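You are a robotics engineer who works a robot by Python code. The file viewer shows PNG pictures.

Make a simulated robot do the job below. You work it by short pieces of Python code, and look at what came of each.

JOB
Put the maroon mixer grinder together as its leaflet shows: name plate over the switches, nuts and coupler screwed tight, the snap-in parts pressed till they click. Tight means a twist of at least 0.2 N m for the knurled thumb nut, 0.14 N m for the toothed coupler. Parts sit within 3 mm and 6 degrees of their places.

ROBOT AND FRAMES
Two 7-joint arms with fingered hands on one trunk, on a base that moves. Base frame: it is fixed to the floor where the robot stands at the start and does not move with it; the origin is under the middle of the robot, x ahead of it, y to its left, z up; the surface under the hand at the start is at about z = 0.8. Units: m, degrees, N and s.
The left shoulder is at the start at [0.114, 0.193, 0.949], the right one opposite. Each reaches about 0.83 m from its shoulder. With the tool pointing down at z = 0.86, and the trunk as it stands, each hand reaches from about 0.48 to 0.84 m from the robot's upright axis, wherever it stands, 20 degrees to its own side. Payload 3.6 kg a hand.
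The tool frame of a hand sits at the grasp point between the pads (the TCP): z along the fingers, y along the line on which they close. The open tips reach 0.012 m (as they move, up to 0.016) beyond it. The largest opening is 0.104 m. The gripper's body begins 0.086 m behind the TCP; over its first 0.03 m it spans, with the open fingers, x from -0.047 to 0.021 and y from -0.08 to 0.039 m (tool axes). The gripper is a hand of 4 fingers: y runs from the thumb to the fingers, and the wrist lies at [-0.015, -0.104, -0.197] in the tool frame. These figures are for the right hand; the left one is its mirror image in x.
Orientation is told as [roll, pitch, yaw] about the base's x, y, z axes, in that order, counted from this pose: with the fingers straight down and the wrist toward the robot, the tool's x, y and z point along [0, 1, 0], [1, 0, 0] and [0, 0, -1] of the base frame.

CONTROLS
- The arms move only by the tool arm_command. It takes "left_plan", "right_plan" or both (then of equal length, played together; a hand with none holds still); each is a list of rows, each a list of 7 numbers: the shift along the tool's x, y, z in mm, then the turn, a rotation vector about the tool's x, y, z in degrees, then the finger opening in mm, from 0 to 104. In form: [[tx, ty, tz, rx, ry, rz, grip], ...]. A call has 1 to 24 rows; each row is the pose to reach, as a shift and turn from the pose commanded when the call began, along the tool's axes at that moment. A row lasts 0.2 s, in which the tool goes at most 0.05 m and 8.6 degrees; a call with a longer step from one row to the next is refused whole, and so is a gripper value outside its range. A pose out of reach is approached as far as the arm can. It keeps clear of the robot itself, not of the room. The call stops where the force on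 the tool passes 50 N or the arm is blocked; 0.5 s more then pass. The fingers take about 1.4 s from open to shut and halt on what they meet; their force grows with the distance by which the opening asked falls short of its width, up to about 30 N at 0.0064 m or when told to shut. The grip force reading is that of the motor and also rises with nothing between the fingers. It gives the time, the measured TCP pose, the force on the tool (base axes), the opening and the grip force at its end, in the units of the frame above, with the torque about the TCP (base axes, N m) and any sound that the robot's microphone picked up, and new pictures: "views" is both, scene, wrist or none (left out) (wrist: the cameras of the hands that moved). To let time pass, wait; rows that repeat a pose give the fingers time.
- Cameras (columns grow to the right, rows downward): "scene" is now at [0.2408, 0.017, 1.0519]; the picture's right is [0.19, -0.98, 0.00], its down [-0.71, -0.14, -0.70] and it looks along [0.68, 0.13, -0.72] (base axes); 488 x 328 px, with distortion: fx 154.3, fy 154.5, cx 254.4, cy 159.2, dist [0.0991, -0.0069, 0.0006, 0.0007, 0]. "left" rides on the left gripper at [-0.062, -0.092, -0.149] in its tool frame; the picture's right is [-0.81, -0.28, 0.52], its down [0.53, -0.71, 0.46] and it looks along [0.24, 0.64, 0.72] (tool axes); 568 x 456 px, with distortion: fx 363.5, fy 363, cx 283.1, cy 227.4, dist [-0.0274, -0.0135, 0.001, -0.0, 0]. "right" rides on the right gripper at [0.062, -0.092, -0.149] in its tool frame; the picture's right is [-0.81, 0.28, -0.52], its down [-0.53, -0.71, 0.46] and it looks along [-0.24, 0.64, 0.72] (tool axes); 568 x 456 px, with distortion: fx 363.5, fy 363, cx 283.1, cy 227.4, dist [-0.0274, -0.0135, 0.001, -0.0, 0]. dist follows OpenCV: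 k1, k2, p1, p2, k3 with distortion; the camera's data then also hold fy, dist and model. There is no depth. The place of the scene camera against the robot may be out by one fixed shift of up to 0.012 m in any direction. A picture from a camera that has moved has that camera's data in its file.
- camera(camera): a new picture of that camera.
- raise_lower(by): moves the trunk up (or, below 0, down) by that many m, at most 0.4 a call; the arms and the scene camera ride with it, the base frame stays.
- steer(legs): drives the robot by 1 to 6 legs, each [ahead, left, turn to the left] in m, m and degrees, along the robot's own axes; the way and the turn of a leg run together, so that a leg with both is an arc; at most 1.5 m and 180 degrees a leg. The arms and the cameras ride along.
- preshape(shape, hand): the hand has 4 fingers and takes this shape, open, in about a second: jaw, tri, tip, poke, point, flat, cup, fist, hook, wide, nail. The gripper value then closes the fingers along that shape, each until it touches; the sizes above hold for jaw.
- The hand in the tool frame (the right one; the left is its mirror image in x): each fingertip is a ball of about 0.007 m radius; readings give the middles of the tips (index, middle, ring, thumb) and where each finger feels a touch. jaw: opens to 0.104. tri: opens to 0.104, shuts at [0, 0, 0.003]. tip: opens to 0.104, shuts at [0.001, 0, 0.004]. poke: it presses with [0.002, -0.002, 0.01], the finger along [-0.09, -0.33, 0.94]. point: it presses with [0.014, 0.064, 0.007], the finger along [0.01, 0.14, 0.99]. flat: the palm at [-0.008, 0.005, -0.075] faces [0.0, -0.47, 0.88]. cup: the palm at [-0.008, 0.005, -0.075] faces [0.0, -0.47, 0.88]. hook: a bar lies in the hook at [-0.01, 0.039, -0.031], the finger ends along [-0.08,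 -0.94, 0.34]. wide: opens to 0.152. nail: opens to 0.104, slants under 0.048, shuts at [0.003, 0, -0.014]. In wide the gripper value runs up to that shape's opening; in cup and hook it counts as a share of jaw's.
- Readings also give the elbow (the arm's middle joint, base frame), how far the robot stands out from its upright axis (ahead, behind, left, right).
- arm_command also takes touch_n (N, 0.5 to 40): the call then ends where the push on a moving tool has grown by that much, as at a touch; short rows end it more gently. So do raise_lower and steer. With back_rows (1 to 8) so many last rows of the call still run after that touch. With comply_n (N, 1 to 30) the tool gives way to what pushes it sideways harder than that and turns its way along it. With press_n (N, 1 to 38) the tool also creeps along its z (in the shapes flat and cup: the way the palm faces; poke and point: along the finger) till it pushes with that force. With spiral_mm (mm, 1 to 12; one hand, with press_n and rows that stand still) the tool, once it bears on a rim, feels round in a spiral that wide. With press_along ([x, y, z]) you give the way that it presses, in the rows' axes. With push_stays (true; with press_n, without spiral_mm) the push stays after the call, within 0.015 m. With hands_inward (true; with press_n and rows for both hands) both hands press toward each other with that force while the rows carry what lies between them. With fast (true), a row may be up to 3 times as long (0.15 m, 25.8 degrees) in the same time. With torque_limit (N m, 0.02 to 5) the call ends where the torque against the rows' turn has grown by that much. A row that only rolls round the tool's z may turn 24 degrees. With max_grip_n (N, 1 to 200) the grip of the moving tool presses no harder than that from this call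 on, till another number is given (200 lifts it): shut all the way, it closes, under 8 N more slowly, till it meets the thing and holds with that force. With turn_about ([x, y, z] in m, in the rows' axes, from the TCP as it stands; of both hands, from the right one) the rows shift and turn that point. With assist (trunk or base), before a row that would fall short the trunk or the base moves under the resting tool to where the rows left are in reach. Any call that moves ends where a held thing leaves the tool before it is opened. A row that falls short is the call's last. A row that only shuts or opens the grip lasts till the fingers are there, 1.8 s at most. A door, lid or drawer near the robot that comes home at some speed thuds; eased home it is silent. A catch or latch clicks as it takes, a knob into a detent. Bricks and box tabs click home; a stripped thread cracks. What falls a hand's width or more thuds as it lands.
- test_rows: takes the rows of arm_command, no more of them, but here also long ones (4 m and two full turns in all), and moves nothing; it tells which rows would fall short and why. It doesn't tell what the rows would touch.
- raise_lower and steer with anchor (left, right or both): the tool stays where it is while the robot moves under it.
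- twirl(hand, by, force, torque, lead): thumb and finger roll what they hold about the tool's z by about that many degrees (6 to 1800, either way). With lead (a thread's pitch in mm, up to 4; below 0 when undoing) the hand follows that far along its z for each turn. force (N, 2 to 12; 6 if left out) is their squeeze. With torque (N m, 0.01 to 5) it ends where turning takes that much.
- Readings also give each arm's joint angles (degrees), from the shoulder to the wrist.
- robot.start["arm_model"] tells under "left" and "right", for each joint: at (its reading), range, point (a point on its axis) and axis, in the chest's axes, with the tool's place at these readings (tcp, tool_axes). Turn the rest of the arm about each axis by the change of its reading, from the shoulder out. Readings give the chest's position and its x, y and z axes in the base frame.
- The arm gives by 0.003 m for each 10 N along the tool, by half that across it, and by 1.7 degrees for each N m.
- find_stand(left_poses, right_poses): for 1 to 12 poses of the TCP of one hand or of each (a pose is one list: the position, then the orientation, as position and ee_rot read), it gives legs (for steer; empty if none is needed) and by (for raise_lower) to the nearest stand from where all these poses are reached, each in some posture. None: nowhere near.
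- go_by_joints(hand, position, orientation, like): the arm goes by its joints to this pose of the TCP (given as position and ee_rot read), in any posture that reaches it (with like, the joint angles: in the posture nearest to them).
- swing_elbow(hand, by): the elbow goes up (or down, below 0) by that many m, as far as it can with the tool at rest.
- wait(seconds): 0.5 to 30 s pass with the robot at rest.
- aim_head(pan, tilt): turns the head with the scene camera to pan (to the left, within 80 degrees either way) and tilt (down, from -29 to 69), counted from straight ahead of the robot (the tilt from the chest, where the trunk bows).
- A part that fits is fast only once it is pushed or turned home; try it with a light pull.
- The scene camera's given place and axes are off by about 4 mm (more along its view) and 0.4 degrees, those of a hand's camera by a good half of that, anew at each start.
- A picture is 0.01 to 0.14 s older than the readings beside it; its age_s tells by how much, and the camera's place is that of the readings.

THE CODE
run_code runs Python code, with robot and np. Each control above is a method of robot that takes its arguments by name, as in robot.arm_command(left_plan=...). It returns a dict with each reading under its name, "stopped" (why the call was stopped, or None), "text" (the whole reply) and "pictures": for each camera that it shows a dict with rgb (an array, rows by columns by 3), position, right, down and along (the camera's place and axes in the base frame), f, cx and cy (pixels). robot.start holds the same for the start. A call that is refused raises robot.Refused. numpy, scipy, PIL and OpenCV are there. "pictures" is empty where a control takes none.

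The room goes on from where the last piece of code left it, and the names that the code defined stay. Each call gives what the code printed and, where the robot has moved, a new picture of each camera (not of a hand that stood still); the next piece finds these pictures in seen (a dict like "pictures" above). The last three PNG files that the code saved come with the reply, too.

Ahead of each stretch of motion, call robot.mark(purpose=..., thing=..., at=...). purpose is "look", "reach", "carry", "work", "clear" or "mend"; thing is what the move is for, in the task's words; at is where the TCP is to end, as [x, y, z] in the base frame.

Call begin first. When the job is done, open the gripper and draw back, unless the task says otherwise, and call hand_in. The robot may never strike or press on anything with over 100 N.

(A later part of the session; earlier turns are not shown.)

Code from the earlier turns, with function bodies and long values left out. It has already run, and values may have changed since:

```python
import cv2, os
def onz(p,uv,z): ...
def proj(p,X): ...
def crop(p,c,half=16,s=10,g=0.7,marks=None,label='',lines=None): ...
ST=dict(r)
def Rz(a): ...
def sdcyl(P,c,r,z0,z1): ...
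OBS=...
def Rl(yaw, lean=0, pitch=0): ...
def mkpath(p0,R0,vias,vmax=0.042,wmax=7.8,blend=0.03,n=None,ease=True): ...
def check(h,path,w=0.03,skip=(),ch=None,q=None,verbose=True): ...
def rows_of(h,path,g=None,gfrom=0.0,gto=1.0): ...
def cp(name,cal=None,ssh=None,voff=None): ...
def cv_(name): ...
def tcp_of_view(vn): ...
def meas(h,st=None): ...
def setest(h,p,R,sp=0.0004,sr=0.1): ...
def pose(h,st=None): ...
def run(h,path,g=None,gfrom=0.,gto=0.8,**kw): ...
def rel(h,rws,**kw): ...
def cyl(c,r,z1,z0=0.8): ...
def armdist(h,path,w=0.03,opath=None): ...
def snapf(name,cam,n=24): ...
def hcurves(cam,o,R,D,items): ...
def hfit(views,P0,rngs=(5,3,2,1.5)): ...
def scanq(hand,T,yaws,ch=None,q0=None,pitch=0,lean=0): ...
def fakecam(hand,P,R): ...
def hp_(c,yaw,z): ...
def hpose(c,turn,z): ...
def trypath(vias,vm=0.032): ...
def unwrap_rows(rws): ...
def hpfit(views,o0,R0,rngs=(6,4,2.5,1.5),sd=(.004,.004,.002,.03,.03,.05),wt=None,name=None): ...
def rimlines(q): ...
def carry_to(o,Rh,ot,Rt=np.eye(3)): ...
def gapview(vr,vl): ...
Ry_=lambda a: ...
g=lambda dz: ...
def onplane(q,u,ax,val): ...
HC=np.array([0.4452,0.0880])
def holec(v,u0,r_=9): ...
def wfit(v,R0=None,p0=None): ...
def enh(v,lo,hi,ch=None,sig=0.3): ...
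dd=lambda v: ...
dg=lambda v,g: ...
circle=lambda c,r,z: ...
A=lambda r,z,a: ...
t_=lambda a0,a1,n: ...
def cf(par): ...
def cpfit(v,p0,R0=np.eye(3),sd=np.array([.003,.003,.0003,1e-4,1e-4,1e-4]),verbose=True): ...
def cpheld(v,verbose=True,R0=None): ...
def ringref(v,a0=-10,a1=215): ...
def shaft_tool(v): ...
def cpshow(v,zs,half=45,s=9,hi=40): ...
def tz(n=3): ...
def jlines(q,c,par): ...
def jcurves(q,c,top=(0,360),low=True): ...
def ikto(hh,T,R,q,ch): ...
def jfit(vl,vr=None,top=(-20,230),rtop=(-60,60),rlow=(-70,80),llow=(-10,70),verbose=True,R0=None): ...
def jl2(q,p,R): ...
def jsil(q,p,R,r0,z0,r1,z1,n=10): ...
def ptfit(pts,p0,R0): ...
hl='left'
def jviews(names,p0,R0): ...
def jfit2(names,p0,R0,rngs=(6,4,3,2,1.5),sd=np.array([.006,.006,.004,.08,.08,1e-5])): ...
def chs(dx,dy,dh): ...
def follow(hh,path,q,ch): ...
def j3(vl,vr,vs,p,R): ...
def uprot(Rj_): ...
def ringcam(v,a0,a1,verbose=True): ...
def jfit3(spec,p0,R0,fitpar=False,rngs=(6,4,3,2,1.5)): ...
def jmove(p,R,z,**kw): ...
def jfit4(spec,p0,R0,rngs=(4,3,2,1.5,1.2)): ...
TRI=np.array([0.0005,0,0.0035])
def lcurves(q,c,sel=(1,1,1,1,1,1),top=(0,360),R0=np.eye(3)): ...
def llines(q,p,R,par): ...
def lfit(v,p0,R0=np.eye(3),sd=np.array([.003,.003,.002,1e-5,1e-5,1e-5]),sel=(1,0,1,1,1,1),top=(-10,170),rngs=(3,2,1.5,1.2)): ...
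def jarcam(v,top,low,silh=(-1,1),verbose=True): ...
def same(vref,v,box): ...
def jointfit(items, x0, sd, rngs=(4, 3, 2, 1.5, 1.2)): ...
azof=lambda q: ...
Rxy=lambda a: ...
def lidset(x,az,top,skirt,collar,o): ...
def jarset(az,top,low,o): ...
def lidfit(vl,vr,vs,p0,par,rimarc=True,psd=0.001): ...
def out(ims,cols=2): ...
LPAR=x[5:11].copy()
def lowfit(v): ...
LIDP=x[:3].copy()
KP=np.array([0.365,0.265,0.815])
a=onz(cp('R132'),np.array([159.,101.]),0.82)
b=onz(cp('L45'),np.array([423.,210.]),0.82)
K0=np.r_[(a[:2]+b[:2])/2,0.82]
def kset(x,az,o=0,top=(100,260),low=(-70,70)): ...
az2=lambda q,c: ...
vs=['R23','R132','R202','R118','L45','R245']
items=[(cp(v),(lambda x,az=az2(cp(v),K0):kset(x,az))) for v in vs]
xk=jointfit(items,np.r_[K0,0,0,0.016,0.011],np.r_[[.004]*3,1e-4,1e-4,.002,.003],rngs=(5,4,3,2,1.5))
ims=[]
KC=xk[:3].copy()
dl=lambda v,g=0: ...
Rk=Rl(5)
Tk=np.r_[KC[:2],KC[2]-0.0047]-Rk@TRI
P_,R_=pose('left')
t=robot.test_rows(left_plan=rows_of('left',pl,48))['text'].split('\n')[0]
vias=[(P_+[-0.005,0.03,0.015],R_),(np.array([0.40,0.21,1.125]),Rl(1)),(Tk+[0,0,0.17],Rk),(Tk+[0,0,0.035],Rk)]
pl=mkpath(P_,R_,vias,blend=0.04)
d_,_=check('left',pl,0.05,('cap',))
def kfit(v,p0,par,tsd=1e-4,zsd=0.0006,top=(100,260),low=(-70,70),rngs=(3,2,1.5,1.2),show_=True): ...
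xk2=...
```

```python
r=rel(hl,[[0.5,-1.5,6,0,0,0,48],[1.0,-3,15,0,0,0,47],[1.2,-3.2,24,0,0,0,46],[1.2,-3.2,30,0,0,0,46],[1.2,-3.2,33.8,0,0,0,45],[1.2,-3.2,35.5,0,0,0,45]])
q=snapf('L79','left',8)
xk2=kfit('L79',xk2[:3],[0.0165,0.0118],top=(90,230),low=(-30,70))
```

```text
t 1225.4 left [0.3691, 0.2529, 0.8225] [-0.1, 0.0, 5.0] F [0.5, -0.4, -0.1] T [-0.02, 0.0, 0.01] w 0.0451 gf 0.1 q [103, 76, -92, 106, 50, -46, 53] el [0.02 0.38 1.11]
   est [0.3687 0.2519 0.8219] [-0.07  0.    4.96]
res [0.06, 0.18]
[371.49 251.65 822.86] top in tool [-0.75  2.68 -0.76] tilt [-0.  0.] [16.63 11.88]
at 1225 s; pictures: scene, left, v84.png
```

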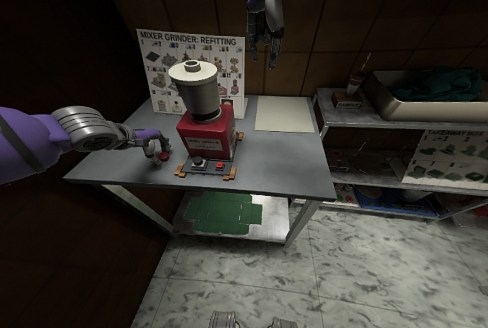

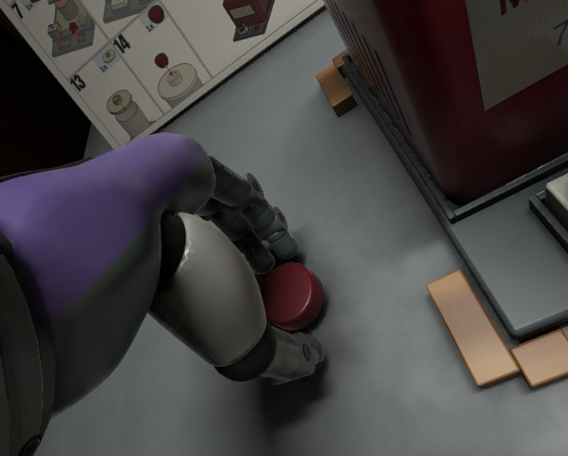

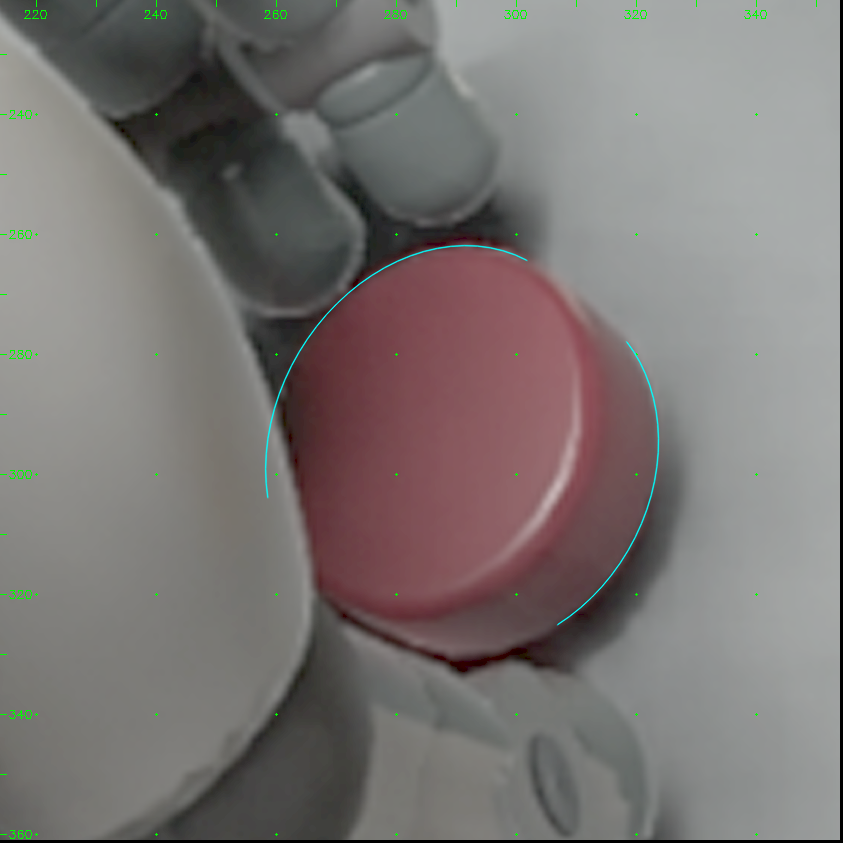

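```python
r=rel(hl,[[-0.6,-0.3,0.5,0,0,0,41],[-0.6,-0.3,0.5,0,0,0,0]],max_grip_n=10);print(r['left_fingertips'])
robot.mark(purpose='carry',thing='maroon cap',at=[0.442,0.087,1.104])
r=rel(hl,[[0,0,z,0,0,0,0] for z in (0,-3,-9,-18)]);print(r['left_fingertips'])
q=snapf('L80','left',8);qr=snapf('R256','right',8)
xk3=kfit('L80',xk2[:3]+[0,0,0.018],[0.0165,0.0118],tsd=0.05,zsd=0.001,top=(90,190),low=(-10,70))
```

```text
t 1226.7 left [0.3693, 0.253, 0.8226] [-0.1, 0.0, 4.9] F [0.3, 0.2, -0.4] T [0.0, -0.03, -0.03] w 0.0287 gf 9.7 q [102, 76, -92, 106, 50, -46, 53] el [0.02 0.38 1.11]
  >> left_touch: [[-0.0067, 0.0158, 0.0044], [0.0057, 0.0163, 0.0042], -, [-0.0014, -0.0173, 0.0023]]
   est [0.3687 0.2518 0.8218] [-0.06  0.01  4.96]
[[-0.0086, 0.0222, 0.0032], [0.0078, 0.0199, 0.0041], [0.0252, -0.0074, -0.0574], [0.0001, -0.0219, 0.0034]]
t 1228.0 left [0.3673, 0.2527, 0.84] [-0.1, 0.0, 4.9] F [-0.3, -0.2, 0.2] T [-0.02, -0.01, 0.01] w 0.0266 gf 10.2 q [104, 77, -91, 108, 52, -48, 51] el [0.01 0.38 1.12]
  >> left_touch: [[-0.0071, 0.016, 0.0042], [0.0063, 0.016, 0.0039], -, [-0.0009, -0.0159, 0.0025]]
   est [0.3684 0.252  0.8398] [-0.07  0.    4.95]
[[-0.0086, 0.0222, 0.0032], [0.0084, 0.0206, 0.0043], [0.0249, -0.0047, -0.0648], [0.0001, -0.0219, 0.0034]]
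res [0.19, 0.2]
[368.84 250.93 840.91] top in tool [-1.34  0.43 -0.9 ] tilt [-0.1 -0.3] [16.58 11.81]
at 1228 s; pictures: scene, left, v85.png
```

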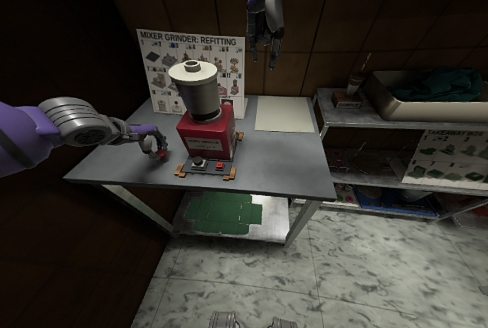

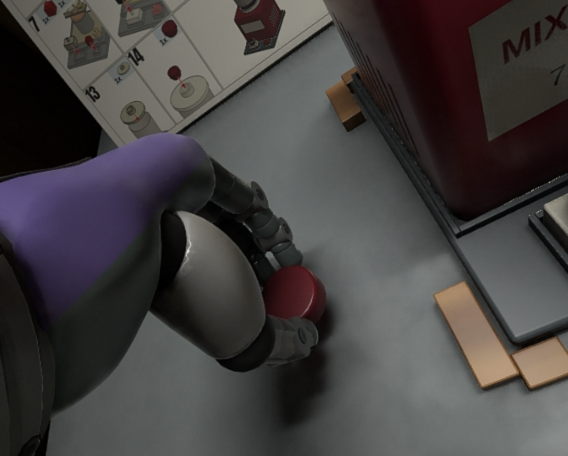

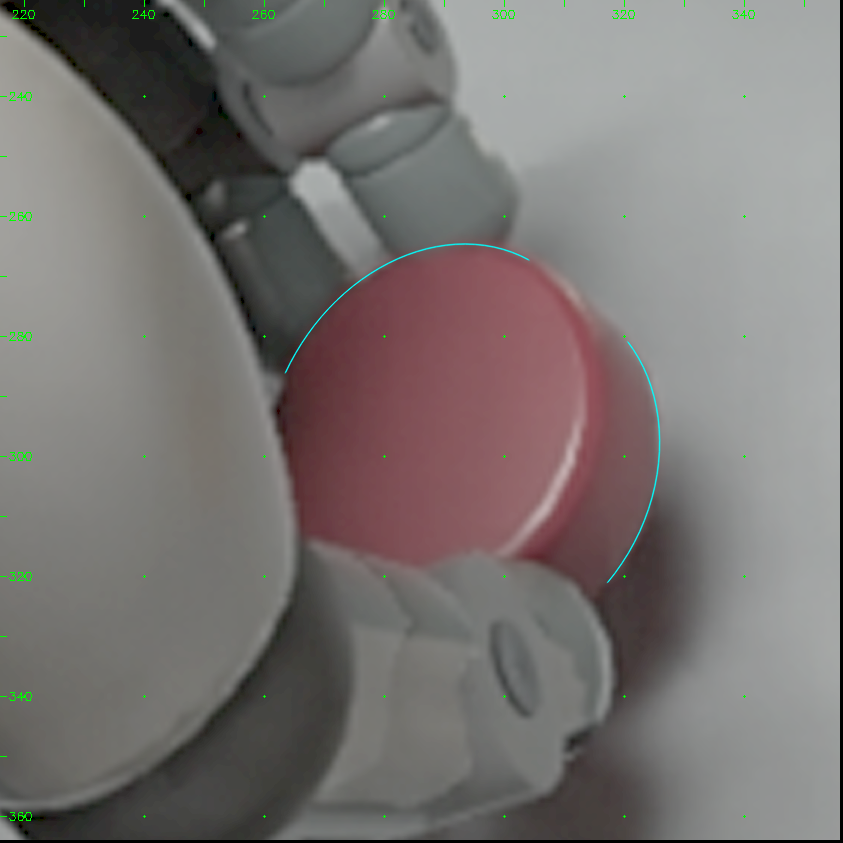

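```python
P_,R_=pose('left');KF=R_.T@(xk3[:3]-P_)
def collarL(v,p0,top=(-60,170),col=True):
    q=cp(v);al=azof(q)
    fn=lambda x:lidset(np.r_[x,0,0,LPAR],al,[top],None,(-10,60) if col else None,0)
    x=jointfit([(q,fn)],p0,np.array([.003,.003,.002]),rngs=(3,2,1.5,1.2));c=x+[0,0,LPAR[3]];P1,R1=tcp_of_view(v)
    print(v,'collar top',(c*1000).round(2),'in tool',(R1.T@(c-P1)*1000).round(2));return c
CT=collarL('L77',LIDP+[0,0,0.001])
Rp=Rl(-3);Tp=CT+[0,0,0.0206+0.008]-Rp@KF
vias=[(P_+[0,0,0.12],R_),(np.array([0.395,0.215,1.135]),Rl(1)),(Tp+[0,0.02,0.018],Rp),(Tp,Rp)]
pl=mkpath(P_,R_,vias,blend=0.04,vmax=0.04)
for p_,R in pl: print((p_+R@KF).round(3),end='')
d_,_=check('left',pl,0.033,('cap',));print(min(armdist('left',pl,0.033)))
t=robot.test_rows(left_plan=rows_of('left',pl,0))['text'].split('\n')[0];print(t)
if t.startswith('every row') and d_>0.012:
    r=run(hl,pl,0);print(r['left_fingertips'])
    q=snapf('L81','left',8);qr=snapf('R257','right',12);qs=snapf('S43','scene',12)
    P_,R_=pose('left');kp=P_+R_@KF
    ims=[]
    for v,hh,s in (('L81',70,6),('R257',52,8)):
        q=cp(v);ims.append(crop(cv_(v),proj(q,kp[None]-[0,0,0.015])[0],hh,s,0.45,lines=[proj(q,circle(kp,0.0165,kp[2])),proj(q,circle(kp,0.0165,kp[2]-0.0118)),proj(q,circle(kp,0.0128,kp[2]-0.0206)),proj(q,circle(CT,0.0135,CT[2])),proj(q,circle(CT,0.0188,CT[2]))]))
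    out(ims,2)
```

```text
res [0.1, 0.11, 0.1]
L77 collar top [ 445.28   87.65 1093.7 ] in tool [ 0.64  4.4  21.68]
[0.369 0.251 0.86 ][0.369 0.251 0.898][0.369 0.251 0.937][0.371 0.247 0.975][0.377 0.24  1.012][0.382 0.232 1.049][0.388 0.224 1.086][0.394 0.214 1.12 ][0.406 0.19  1.136][0.422 0.156 1.138][0.438 0.122 1.138][0.444 0.098 1.129][0.445 0.088 1.122]check left 13 rows; unreach [] clear [(0.016, 'lid', 'row12', 's0'), (0.035, 'jar', 'row12', 's12'), (0.044, 'table', 'row0', 's12')] q [133.  46. -76.  92.  75. -85.  42.]
(np.float64(0.102), 11, 11)
every row is in reach
t 1231.0 left [0.4483, 0.0879, 1.1225] [0.3, -0.1, -2.6] F [-0.9, 0.5, 0.5] T [0.04, 0.01, -0.04] w 0.0265 gf 10.2 q [132, 45, -76, 91, 74, -86, 42] el [0.15 0.28 1.2 ]
  >> left_touch: [[-0.0074, 0.0164, 0.0041], [0.0072, 0.0162, 0.0044], -, [-0.0001, -0.0159, 0.0026]]
   est [0.447  0.0883 1.1221] [ 0.18 -0.06 -2.76]
[[-0.0098, 0.0202, 0.0035], [0.0084, 0.0206, 0.0043], [0.0253, -0.0044, -0.066], [0.0009, -0.022, 0.0026]]
at 1231 s; pictures: scene, left, v86.png
```

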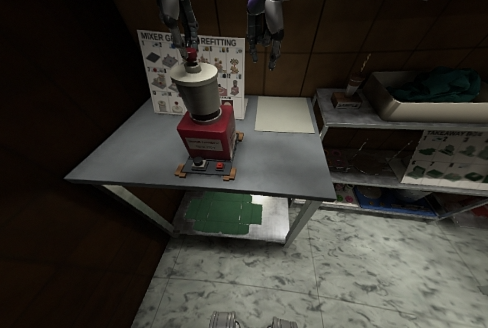

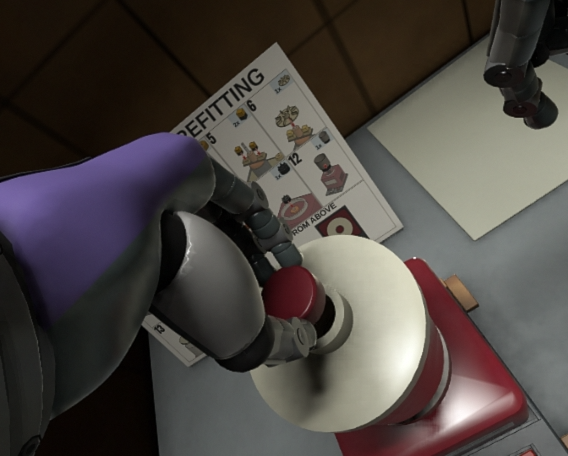

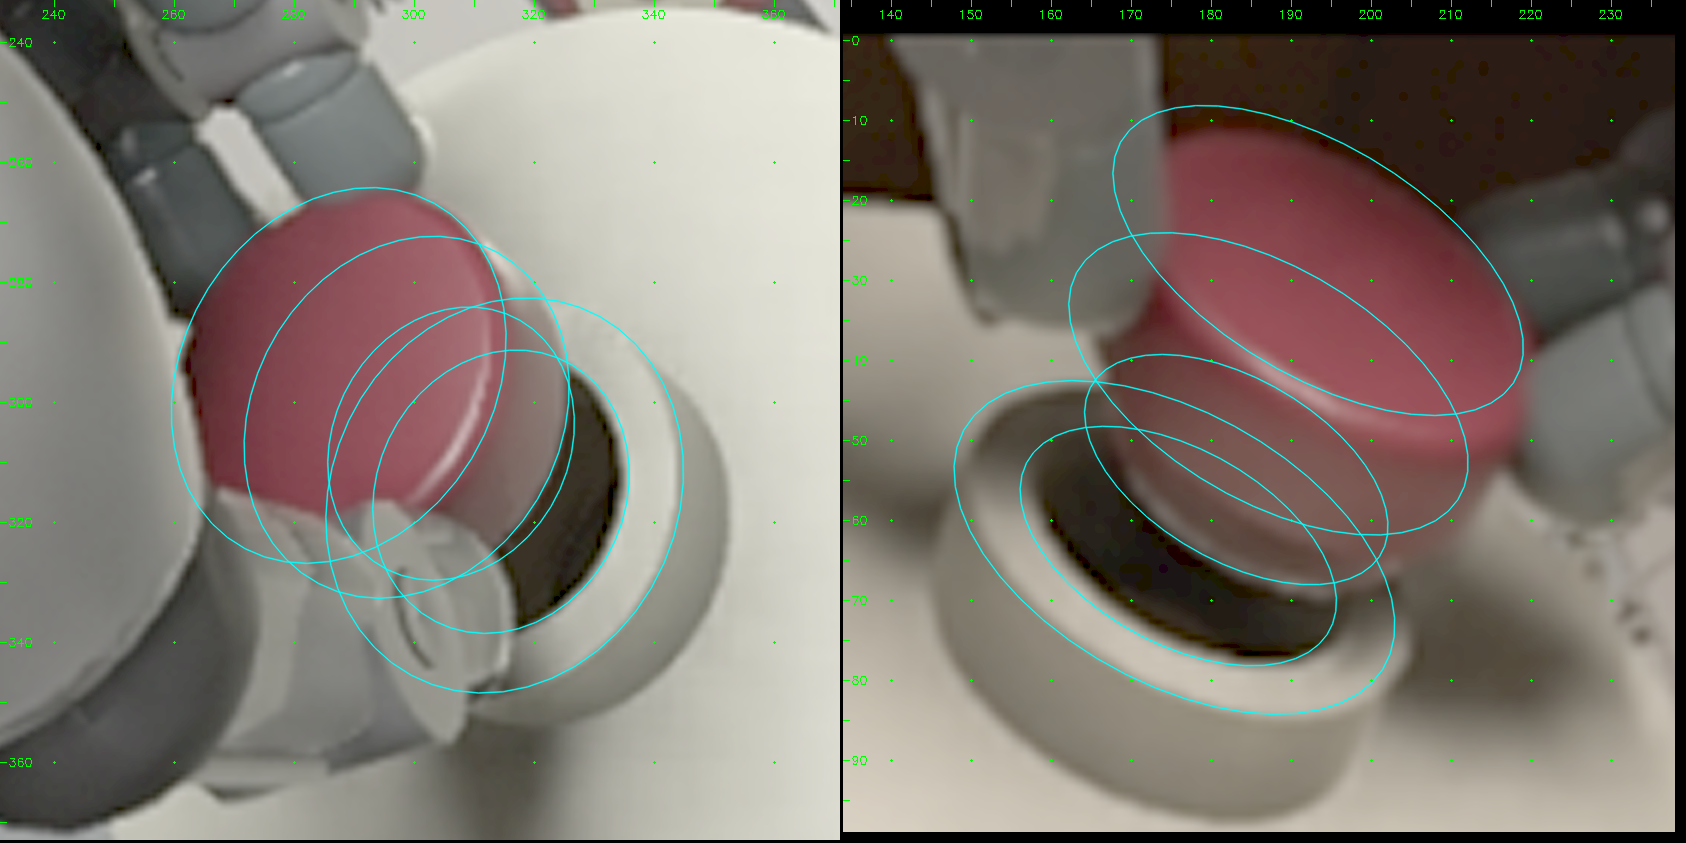

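```python
LID0=CT-[0,0,LPAR[3]]
def capfit(vl,vr,vs,k0,hole=True,psd=0.0003,par=(0.0163,0.0118),rngs=(4,3,2,1.5,1.2)):
    ql,qr,qs=cp(vl),cp(vr),cp(vs);al,ar,as_=azof(ql),azof(qr),azof(qs);rd,th,rc,hc,ri,zb=LPAR
    def lid(az,o,top,skirt,col,hl_):
        cs=[A(rd,0,t_(az+top[0],az+top[1],40))]
        if skirt: cs.append(A(rd,-th,t_(az-55,az+55,24)))
        if col: cs+=[A(rc,zb,t_(az+col[0],az+col[1],16)),A(rc,hc,t_(az+col[0],az+col[1],16))]
        if hl_ and hole: cs.append(A(ri,hc,t_(az+hl_[0],az+hl_[1],16)))
        return [LID0+o+C for C in cs]
    items=[(ql,lambda x:kset(x,al,x[7:10],top=(90,185),low=(0,65))+lid(al,x[7:10],(-60,150),False,(5,70),(5,50))),
           (qr,lambda x:kset(x,ar,x[10:13],top=(125,235),low=(-45,60))+lid(ar,x[10:13],(-110,110),True,(-60,60),(-60,45))),
           (qs,lambda x:lid(as_,x[13:16],(-130,130),True,(-50,50),None))]
    x=jointfit(items,np.r_[k0,0,0,par,0,0,0,0.001,0,0,0.002,0.002,-0.002],np.r_[[.003]*3,.03,.03,psd,psd,[.002]*6,[.004]*3],rngs=rngs)
    R=Rxy(x[3:5]);b=x[:3]-R[:,2]*0.0206
    print('top - collar',((x[:3]-CT)*1000).round(2),'plug bottom - collar',((b-CT)*1000).round(2),'tilt',np.degrees(x[3:5]).round(1),'par',(x[5:7]*1000).round(1),'offs',(x[7:]*1000).round(1))
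    ims=[]
    for (q,fn),v,hh,s in zip(items,(vl,vr,vs),(62,46,16),(5,7,19)):
        L=[proj(q,C) for C in fn(x)]
        if v[0]=='S': L+=[proj(q,x[13:16]+x[:3]+circle((0,0),r_,z_)@R.T) for r_,z_ in((x[5],0),(x[5],-x[6]),(0.0128,-0.0206))]
        ims.append(crop(cv_(v),proj(q,x[None,:3]-[0,0,0.014])[0],hh,s,0.45,lines=L))
    out(ims,3);return x
xc=capfit('L81','R257','S43',kp+[0.001,0,-0.001])
out([crop(cv_('R257'),(185,50),42,11,0.45),crop(cv_('S43'),(191,58),16,26,0.5)],2)
```

```text
res [0.2, 0.11, 0.12, 0.01, 0.1, 0.15, 0.1, 0.15, 0.2, 0.2, 0.1, 0.5, 0.45, 0.15, 0.12, 0.2, 0.88]
top - collar [ 2.93 -0.61 27.68] plug bottom - collar [2.83 0.19 7.1 ] tilt [ 0.3 -2.2] par [16.5 11.8] offs [-0.7  0.3  1.8  0.9 -0.8  0.9 -9.2 -2.8  4.9]
at 1231 s; pictures: v87.png, v88.png
```

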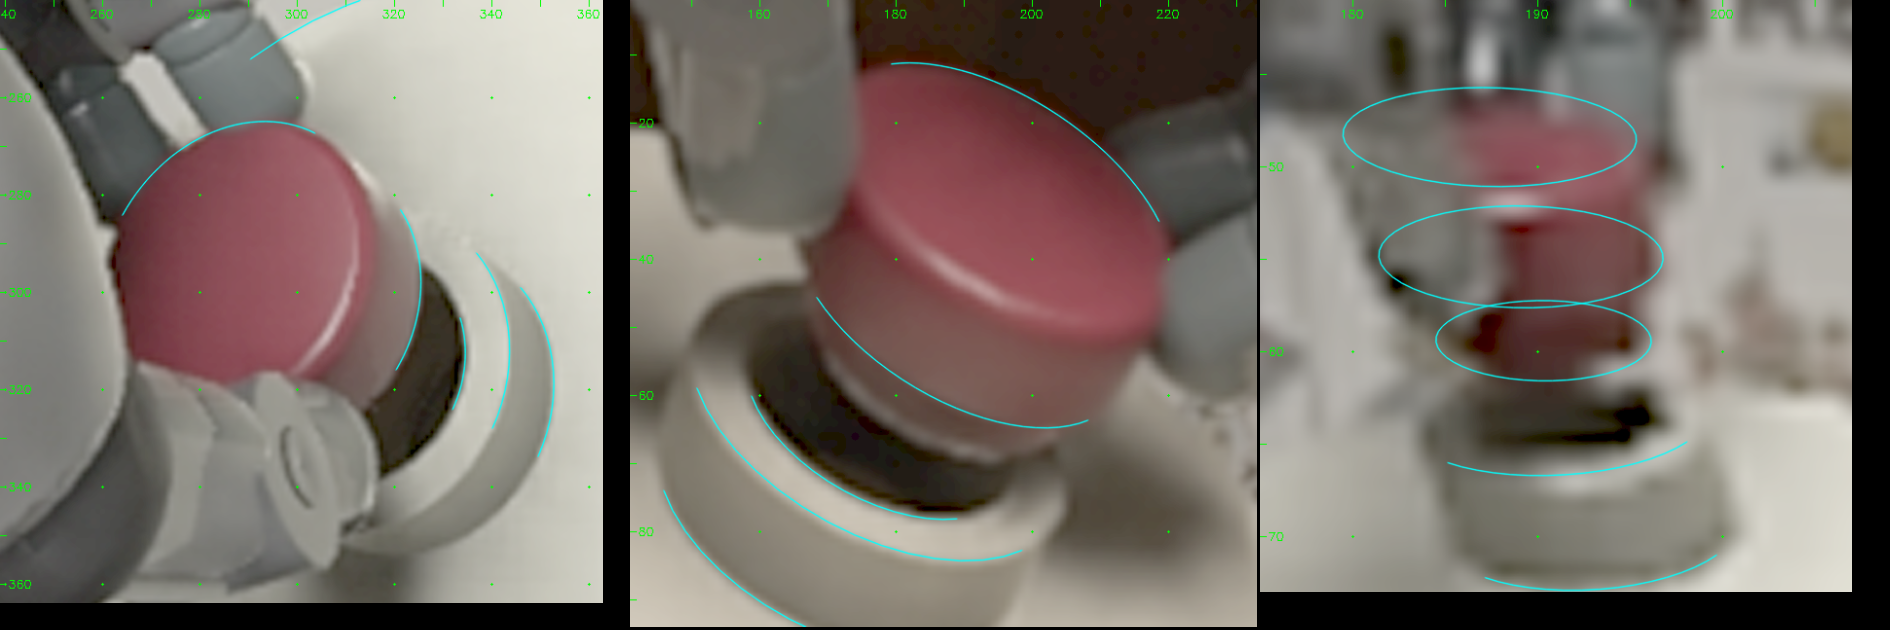

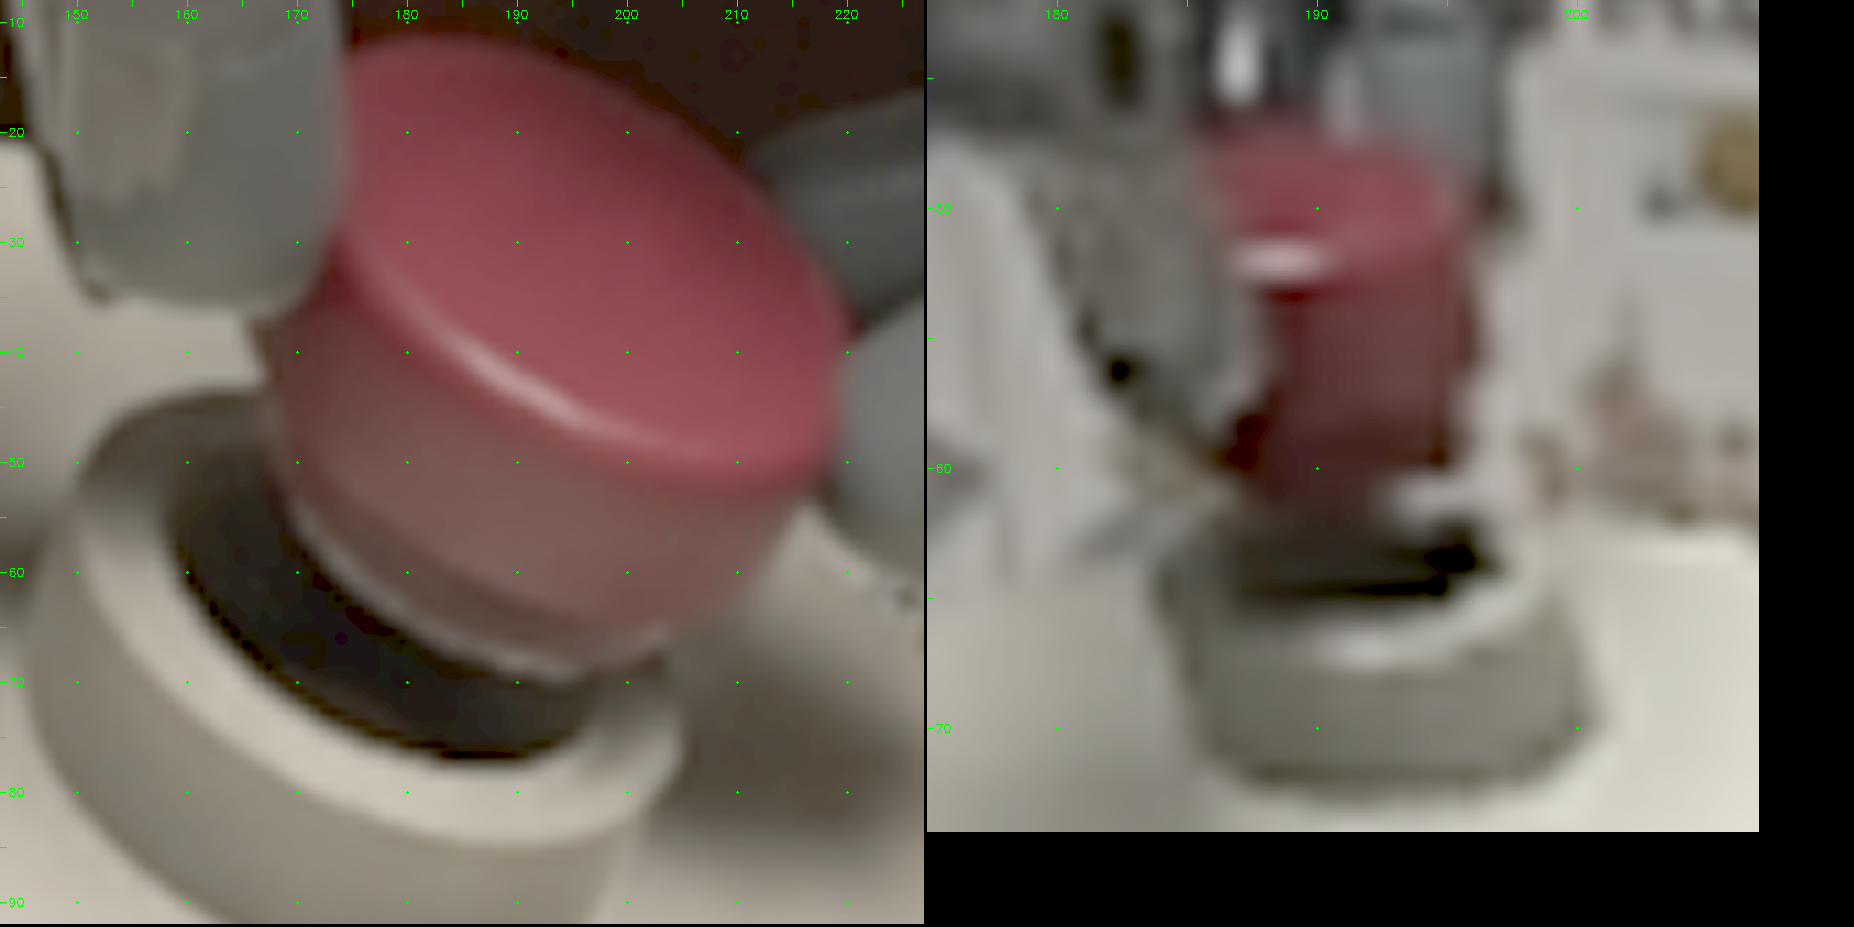

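```python
P_,R_=pose('left');m0=np.array(ST['left_position'])
dl=lambda v,g=0:np.r_[R_.T@np.array(v,float),0,0,0,g]
r=rel(hl,[dl([-0.9,0,-1.5]),dl([-1.7,0,-3.5]),dl([-2.0,0,-4.6]),dl([-2.0,0,-5])])
snapf('L82','left',8);snapf('R258','right',12);snapf('S44','scene',12)
xc=capfit('L82','R258','S44',xc[:3]+np.array(ST['left_position'])-m0,par=(0.0165,0.0118),rngs=(3,2,1.5,1.2))
```

```text
t 1232.3 left [0.4448, 0.0881, 1.1169] [0.2, -0.1, -2.6] F [0.2, 0.4, -0.3] T [-0.01, -0.02, 0.05] w 0.0265 gf 10.4 q [132, 46, -76, 93, 74, -86, 42] el [0.15 0.29 1.2 ]
  >> left_touch: [[-0.0071, 0.016, 0.0044], [0.0072, 0.0159, 0.0036], -, [-0.0007, -0.0158, 0.003]]
   est [0.4449 0.0885 1.1172] [ 0.22 -0.06 -2.66]
res [0.18, 0.19, 0.12, 0.09, 0.11, 0.09, 0.17, 0.1, 0.19, 0.2, 0.1, 0.44, 0.41, 0.13, 0.14, 0.24, 0.61]
top - collar [-2.44 -0.08 22.69] plug bottom - collar [-1.3  -0.69  2.14] tilt [-3.2  1.7] par [17.7 11.8] offs [ 0.7  0.3  1.4  0.7 -0.6  1.1 -9.  -2.7  4.7]
at 1232 s; pictures: scene, left, v89.png
```

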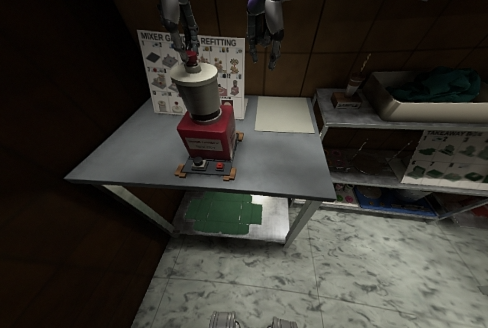

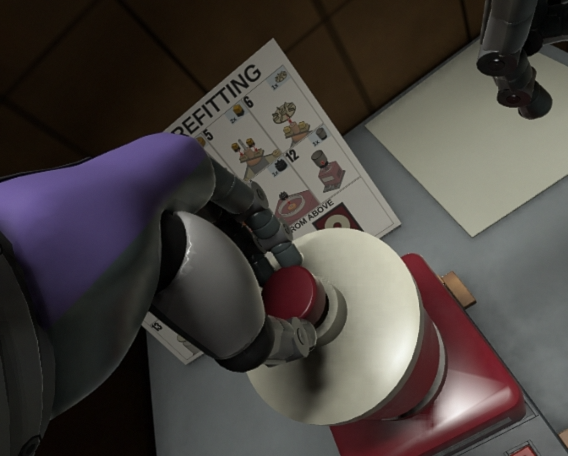

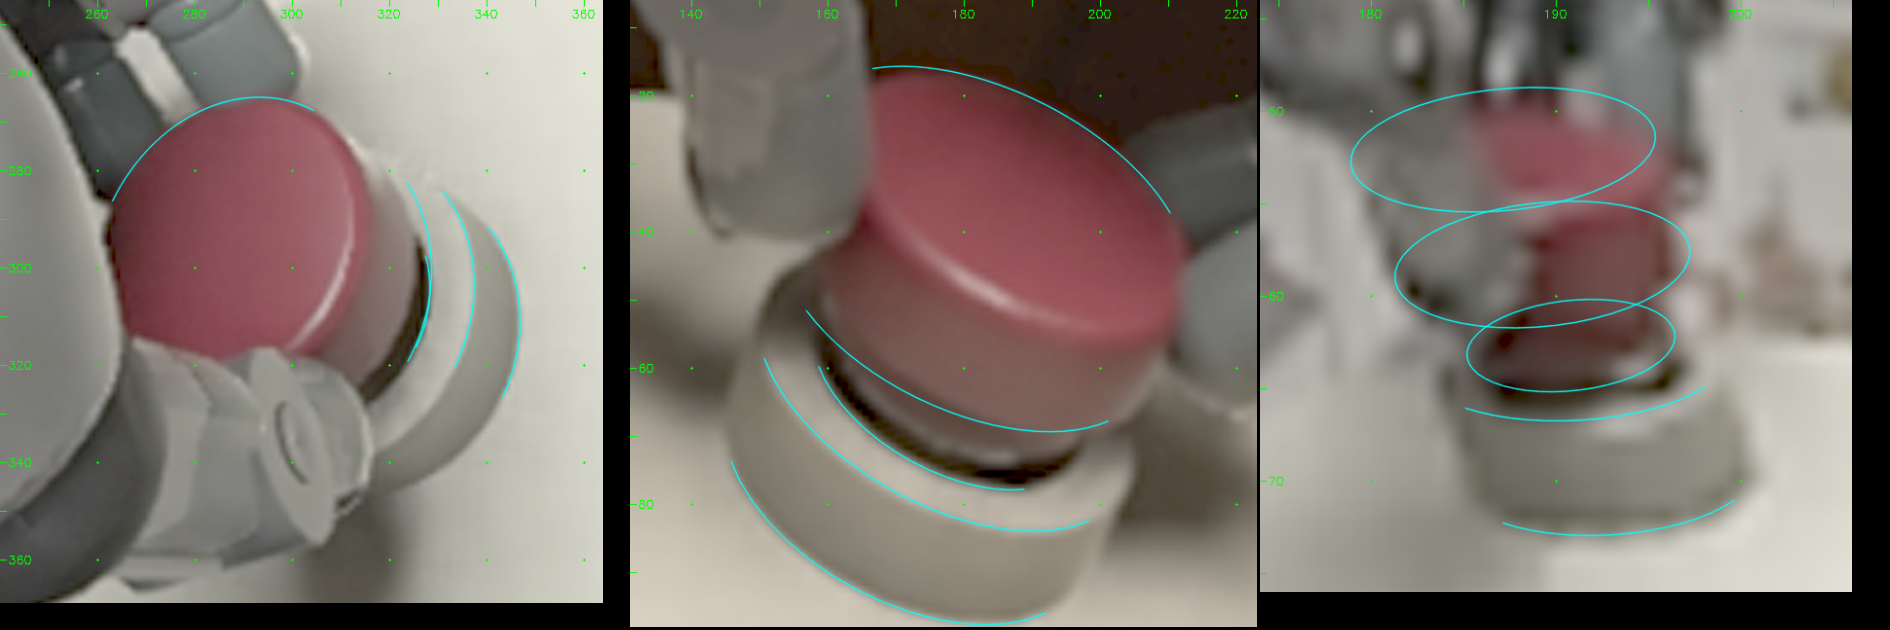

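```python
def capfit2(vl,vr,k0,tilt=(0,0),rngs=(2,1.5,1.2,1.2),hole=True):
    ql,qr=cp(vl),cp(vr);al,ar=azof(ql),azof(qr);rd,th,rc,hc,ri,zb=LPAR
    def lid(az,o,top,skirt,col):
        cs=[A(rd,0,t_(az+top[0],az+top[1],40))]
        if skirt: cs.append(A(rd,-th,t_(az-55,az+55,24)))
        cs+=[A(rc,zb,t_(az+col[0],az+col[1],16))]
        return [LID0+o+C for C in cs]
    X=lambda x:np.r_[x[:3],tilt,0.0165,0.0118]
    def sil(x,az,o,s):
        a=np.radians(az+s*86);return x[:3]+o+np.c_[np.full(8,0.0165*np.cos(a)),np.full(8,0.0165*np.sin(a)),np.linspace(-0.003,-0.0105,8)]@Rxy(tilt).T
    items=[(ql,lambda x:kset(X(x),al,x[3:6],top=(90,185),low=(0,65))[:2 if hole else 1]+lid(al,x[3:6],(-60,150),False,(5,70))),
           (qr,lambda x:kset(X(x),ar,x[6:9],top=(125,235),low=(-45,60))+[sil(x,ar,x[6:9],1)]+lid(ar,x[6:9],(-110,110),True,(-60,60)))]
    x=jointfit(items,np.r_[k0,0,0,0.0015,0.0008,-0.0007,0.001],np.r_[[.003]*3,[.002]*6],rngs=rngs)
    print('top - collar',((x[:3]-CT)*1000).round(2),'offs',(x[3:]*1000).round(1))
    ims=[crop(cv_(v),proj(q,x[None,:3]-[0,0,0.014])[0],hh,s,0.45,lines=[proj(q,C) for C in fn(x)]) for (q,fn),v,hh,s in zip(items,(vl,vr),(62,46),(6,8))]
    return x,ims
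xa,ia=capfit2('L81','R257',CT+[0.0029,-0.0003,0.0277]);xb,ib=capfit2('L82','R258',CT+[-0.0006,0,0.0222]);out(ia+ib,2)
```

```text
res [0.2, 0.2, 0.1, 0.05, 0.25, 0.45, 0.1, 0.2, 0.27, 0.1]
top - collar [ 2.56 -0.58 28.07] offs [-0.8  0.3  1.9  0.8 -0.9  1. ]
res [0.11, 0.2, 0.1, 0.05, 0.19, 0.46, 0.55, 0.2, 0.29, 0.1]
top - collar [-0.86 -0.56 23.14] offs [ 0.6  0.3  1.7  0.7 -0.8  1.2]
at 1232 s; pictures: v90.png
```

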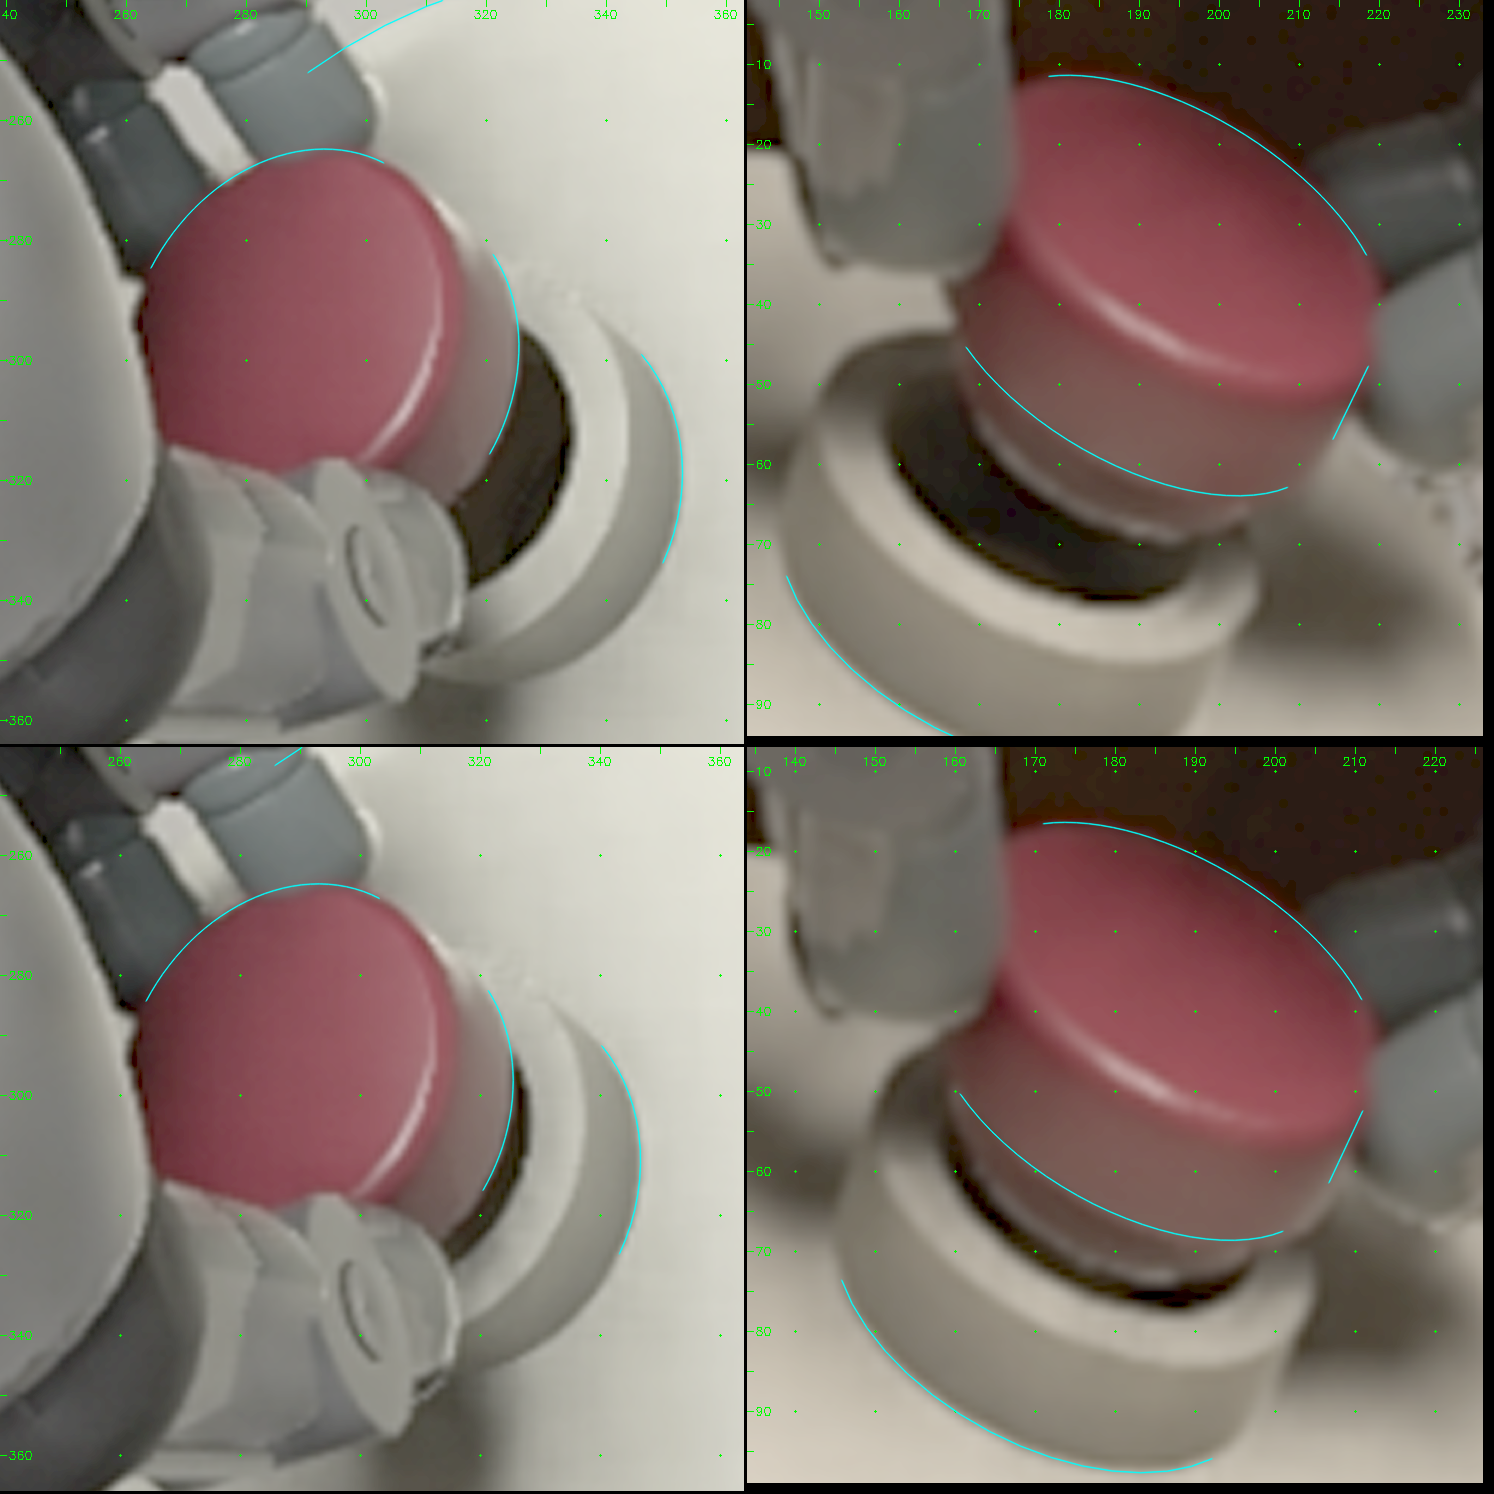

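```python
P_,R_=pose('left');m0=np.array(ST['left_position'])
dl=lambda v,g=0:np.r_[R_.T@np.array(v,float),0,0,0,g]
r=rel(hl,[dl([0.55,0.3,-z]) for z in (0.5,1.5,2.5,3.5,5,6.5,8,9.5,11,12.5)],touch_n=3);print(r['left_fingertips'])
snapf('L83','left',8);snapf('R259','right',12);snapf('S45','scene',12)
xb,ib=capfit2('L83','R259',xb[:3]+np.array(ST['left_position'])-m0,hole=False);out(ib,2)
```

```text
STOP: stopped in row 10 (left hand): the force on the tool changed by as much as was asked; the commanded pose now lies on the row's line, as far along as the tool got
t 1235.0 left [0.4445, 0.0881, 1.1062] [0.1, -0.1, -2.8] F [-0.1, -0.1, -0.2] T [-0.02, 0.02, 0.03] w 0.0266 gf 10.0 q [130, 47, -76, 94, 73, -85, 43] el [0.15 0.29 1.2 ]
  >> left_touch: [[-0.0068, 0.016, 0.0041], [0.0065, 0.0159, 0.0039], -, [-0.0007, -0.0162, 0.0033]]
  >> heard: snap
   est [0.4452 0.0888 1.1062] [ 0.19 -0.05 -2.68]
[[-0.0098, 0.0202, 0.0035], [0.0084, 0.0206, 0.0043], [0.0253, -0.0044, -0.066], [-0.0001, -0.0224, 0.0024]]
res [0.2, 0.09, 0.1, 0.25, 0.09, 0.55, 0.2, 0.25, 0.1]
top - collar [-0.06 -0.13 12.08] offs [ 0.5 -0.1  1.   0.7 -0.7  1.1]
at 1235 s; pictures: scene, left, v91.png
```

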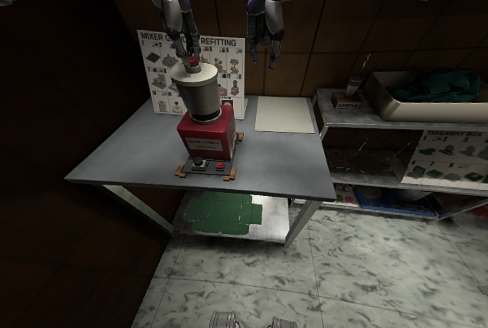

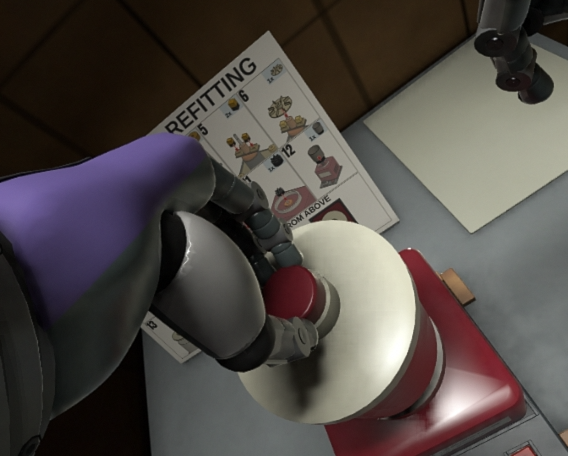

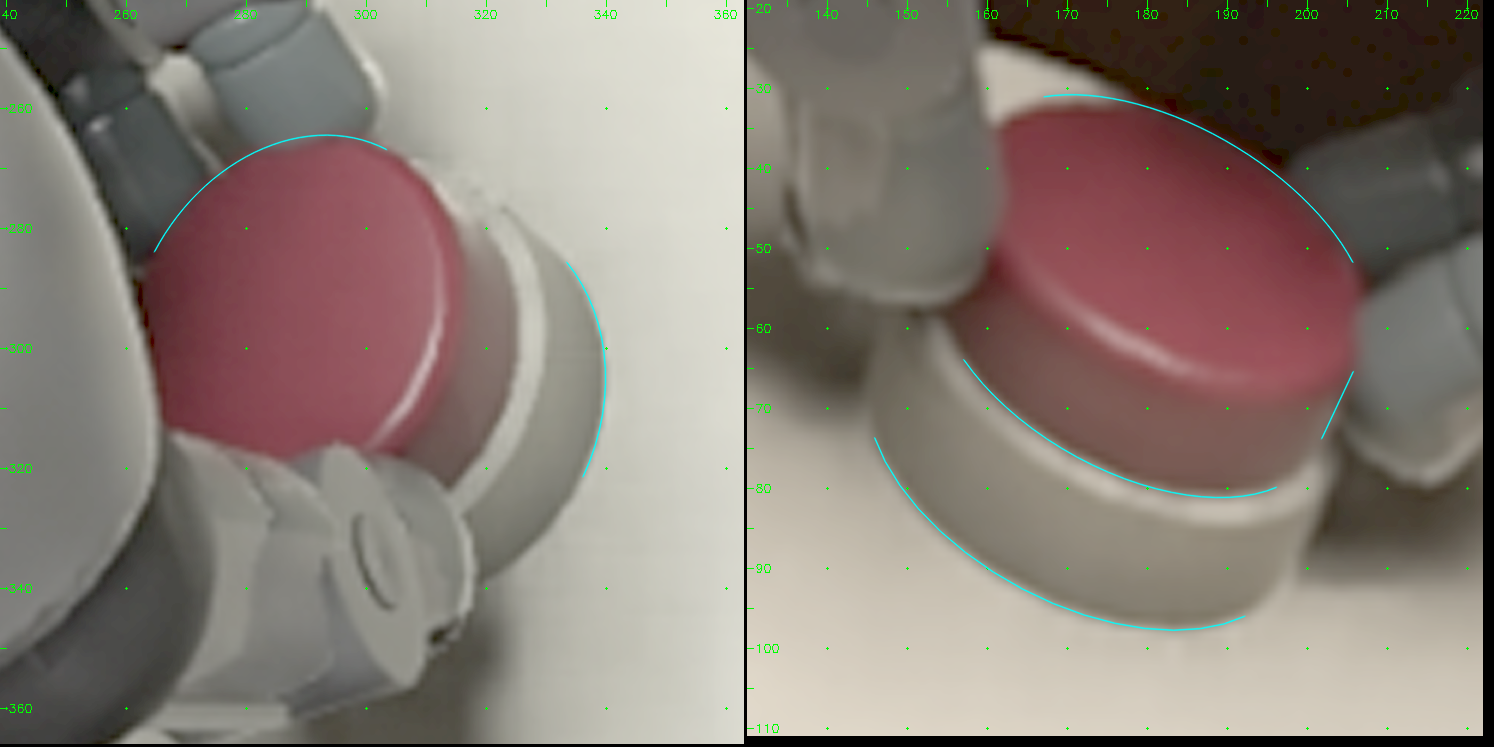

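```python
robot.mark(purpose='work',thing='maroon cap',at=[0.445,0.0885,1.107])
P_,R_=pose('left')
dl=lambda v,g=0:np.r_[R_.T@np.array(v,float),0,0,0,g]
r=rel(hl,[dl([0,0,z]) for z in (0.3,0.6,0.9,1.2,1.5,1.8,2.1)],touch_n=2.2)
r=robot.wait(seconds=0.6);print(r['left_mean force'],r['left_position'])
snapf('L84','left',8);snapf('R260','right',12)
xb,ib=capfit2('L84','R260',xb[:3],hole=False);out(ib,2);lowfit('R260')
```

```text
STOP: stopped in row 7 (left hand): the force on the tool changed by as much as was asked; the commanded pose now lies on the row's line, as far along as the tool got
t 1237.2 left [0.445, 0.0886, 1.1066] [0.1, 0.0, -2.6] F [0.3, 0.8, -1.0] T [-0.04, -0.01, -0.02] w 0.0258 gf 10.0 q [130, 47, -76, 94, 73, -85, 43] el [0.15 0.29 1.2 ]
  >> left_touch: [[-0.007, 0.0163, 0.0039], [0.0055, 0.0169, 0.0033], -, [0.0002, -0.0171, 0.0025]]
   est [0.445  0.0887 1.1066] [ 0.18 -0.04 -2.66]
[0.19, 0.9, -1.17] [0.4448, 0.0884, 1.1065]
res [0.1, 0.1, 0.1, 0.3, 0.1, 0.26, 0.2, 0.3, 0.1]
top - collar [-0.06 -0.19 12.11] offs [ 0.4  0.1  1.   0.8 -0.4  1.3]
res [0.09, 0.33, 0.28]
R260 jar dz vs ring 0.68 [-0.27 -2.31  5.33]
at 1238 s; pictures: scene, v92.png
```

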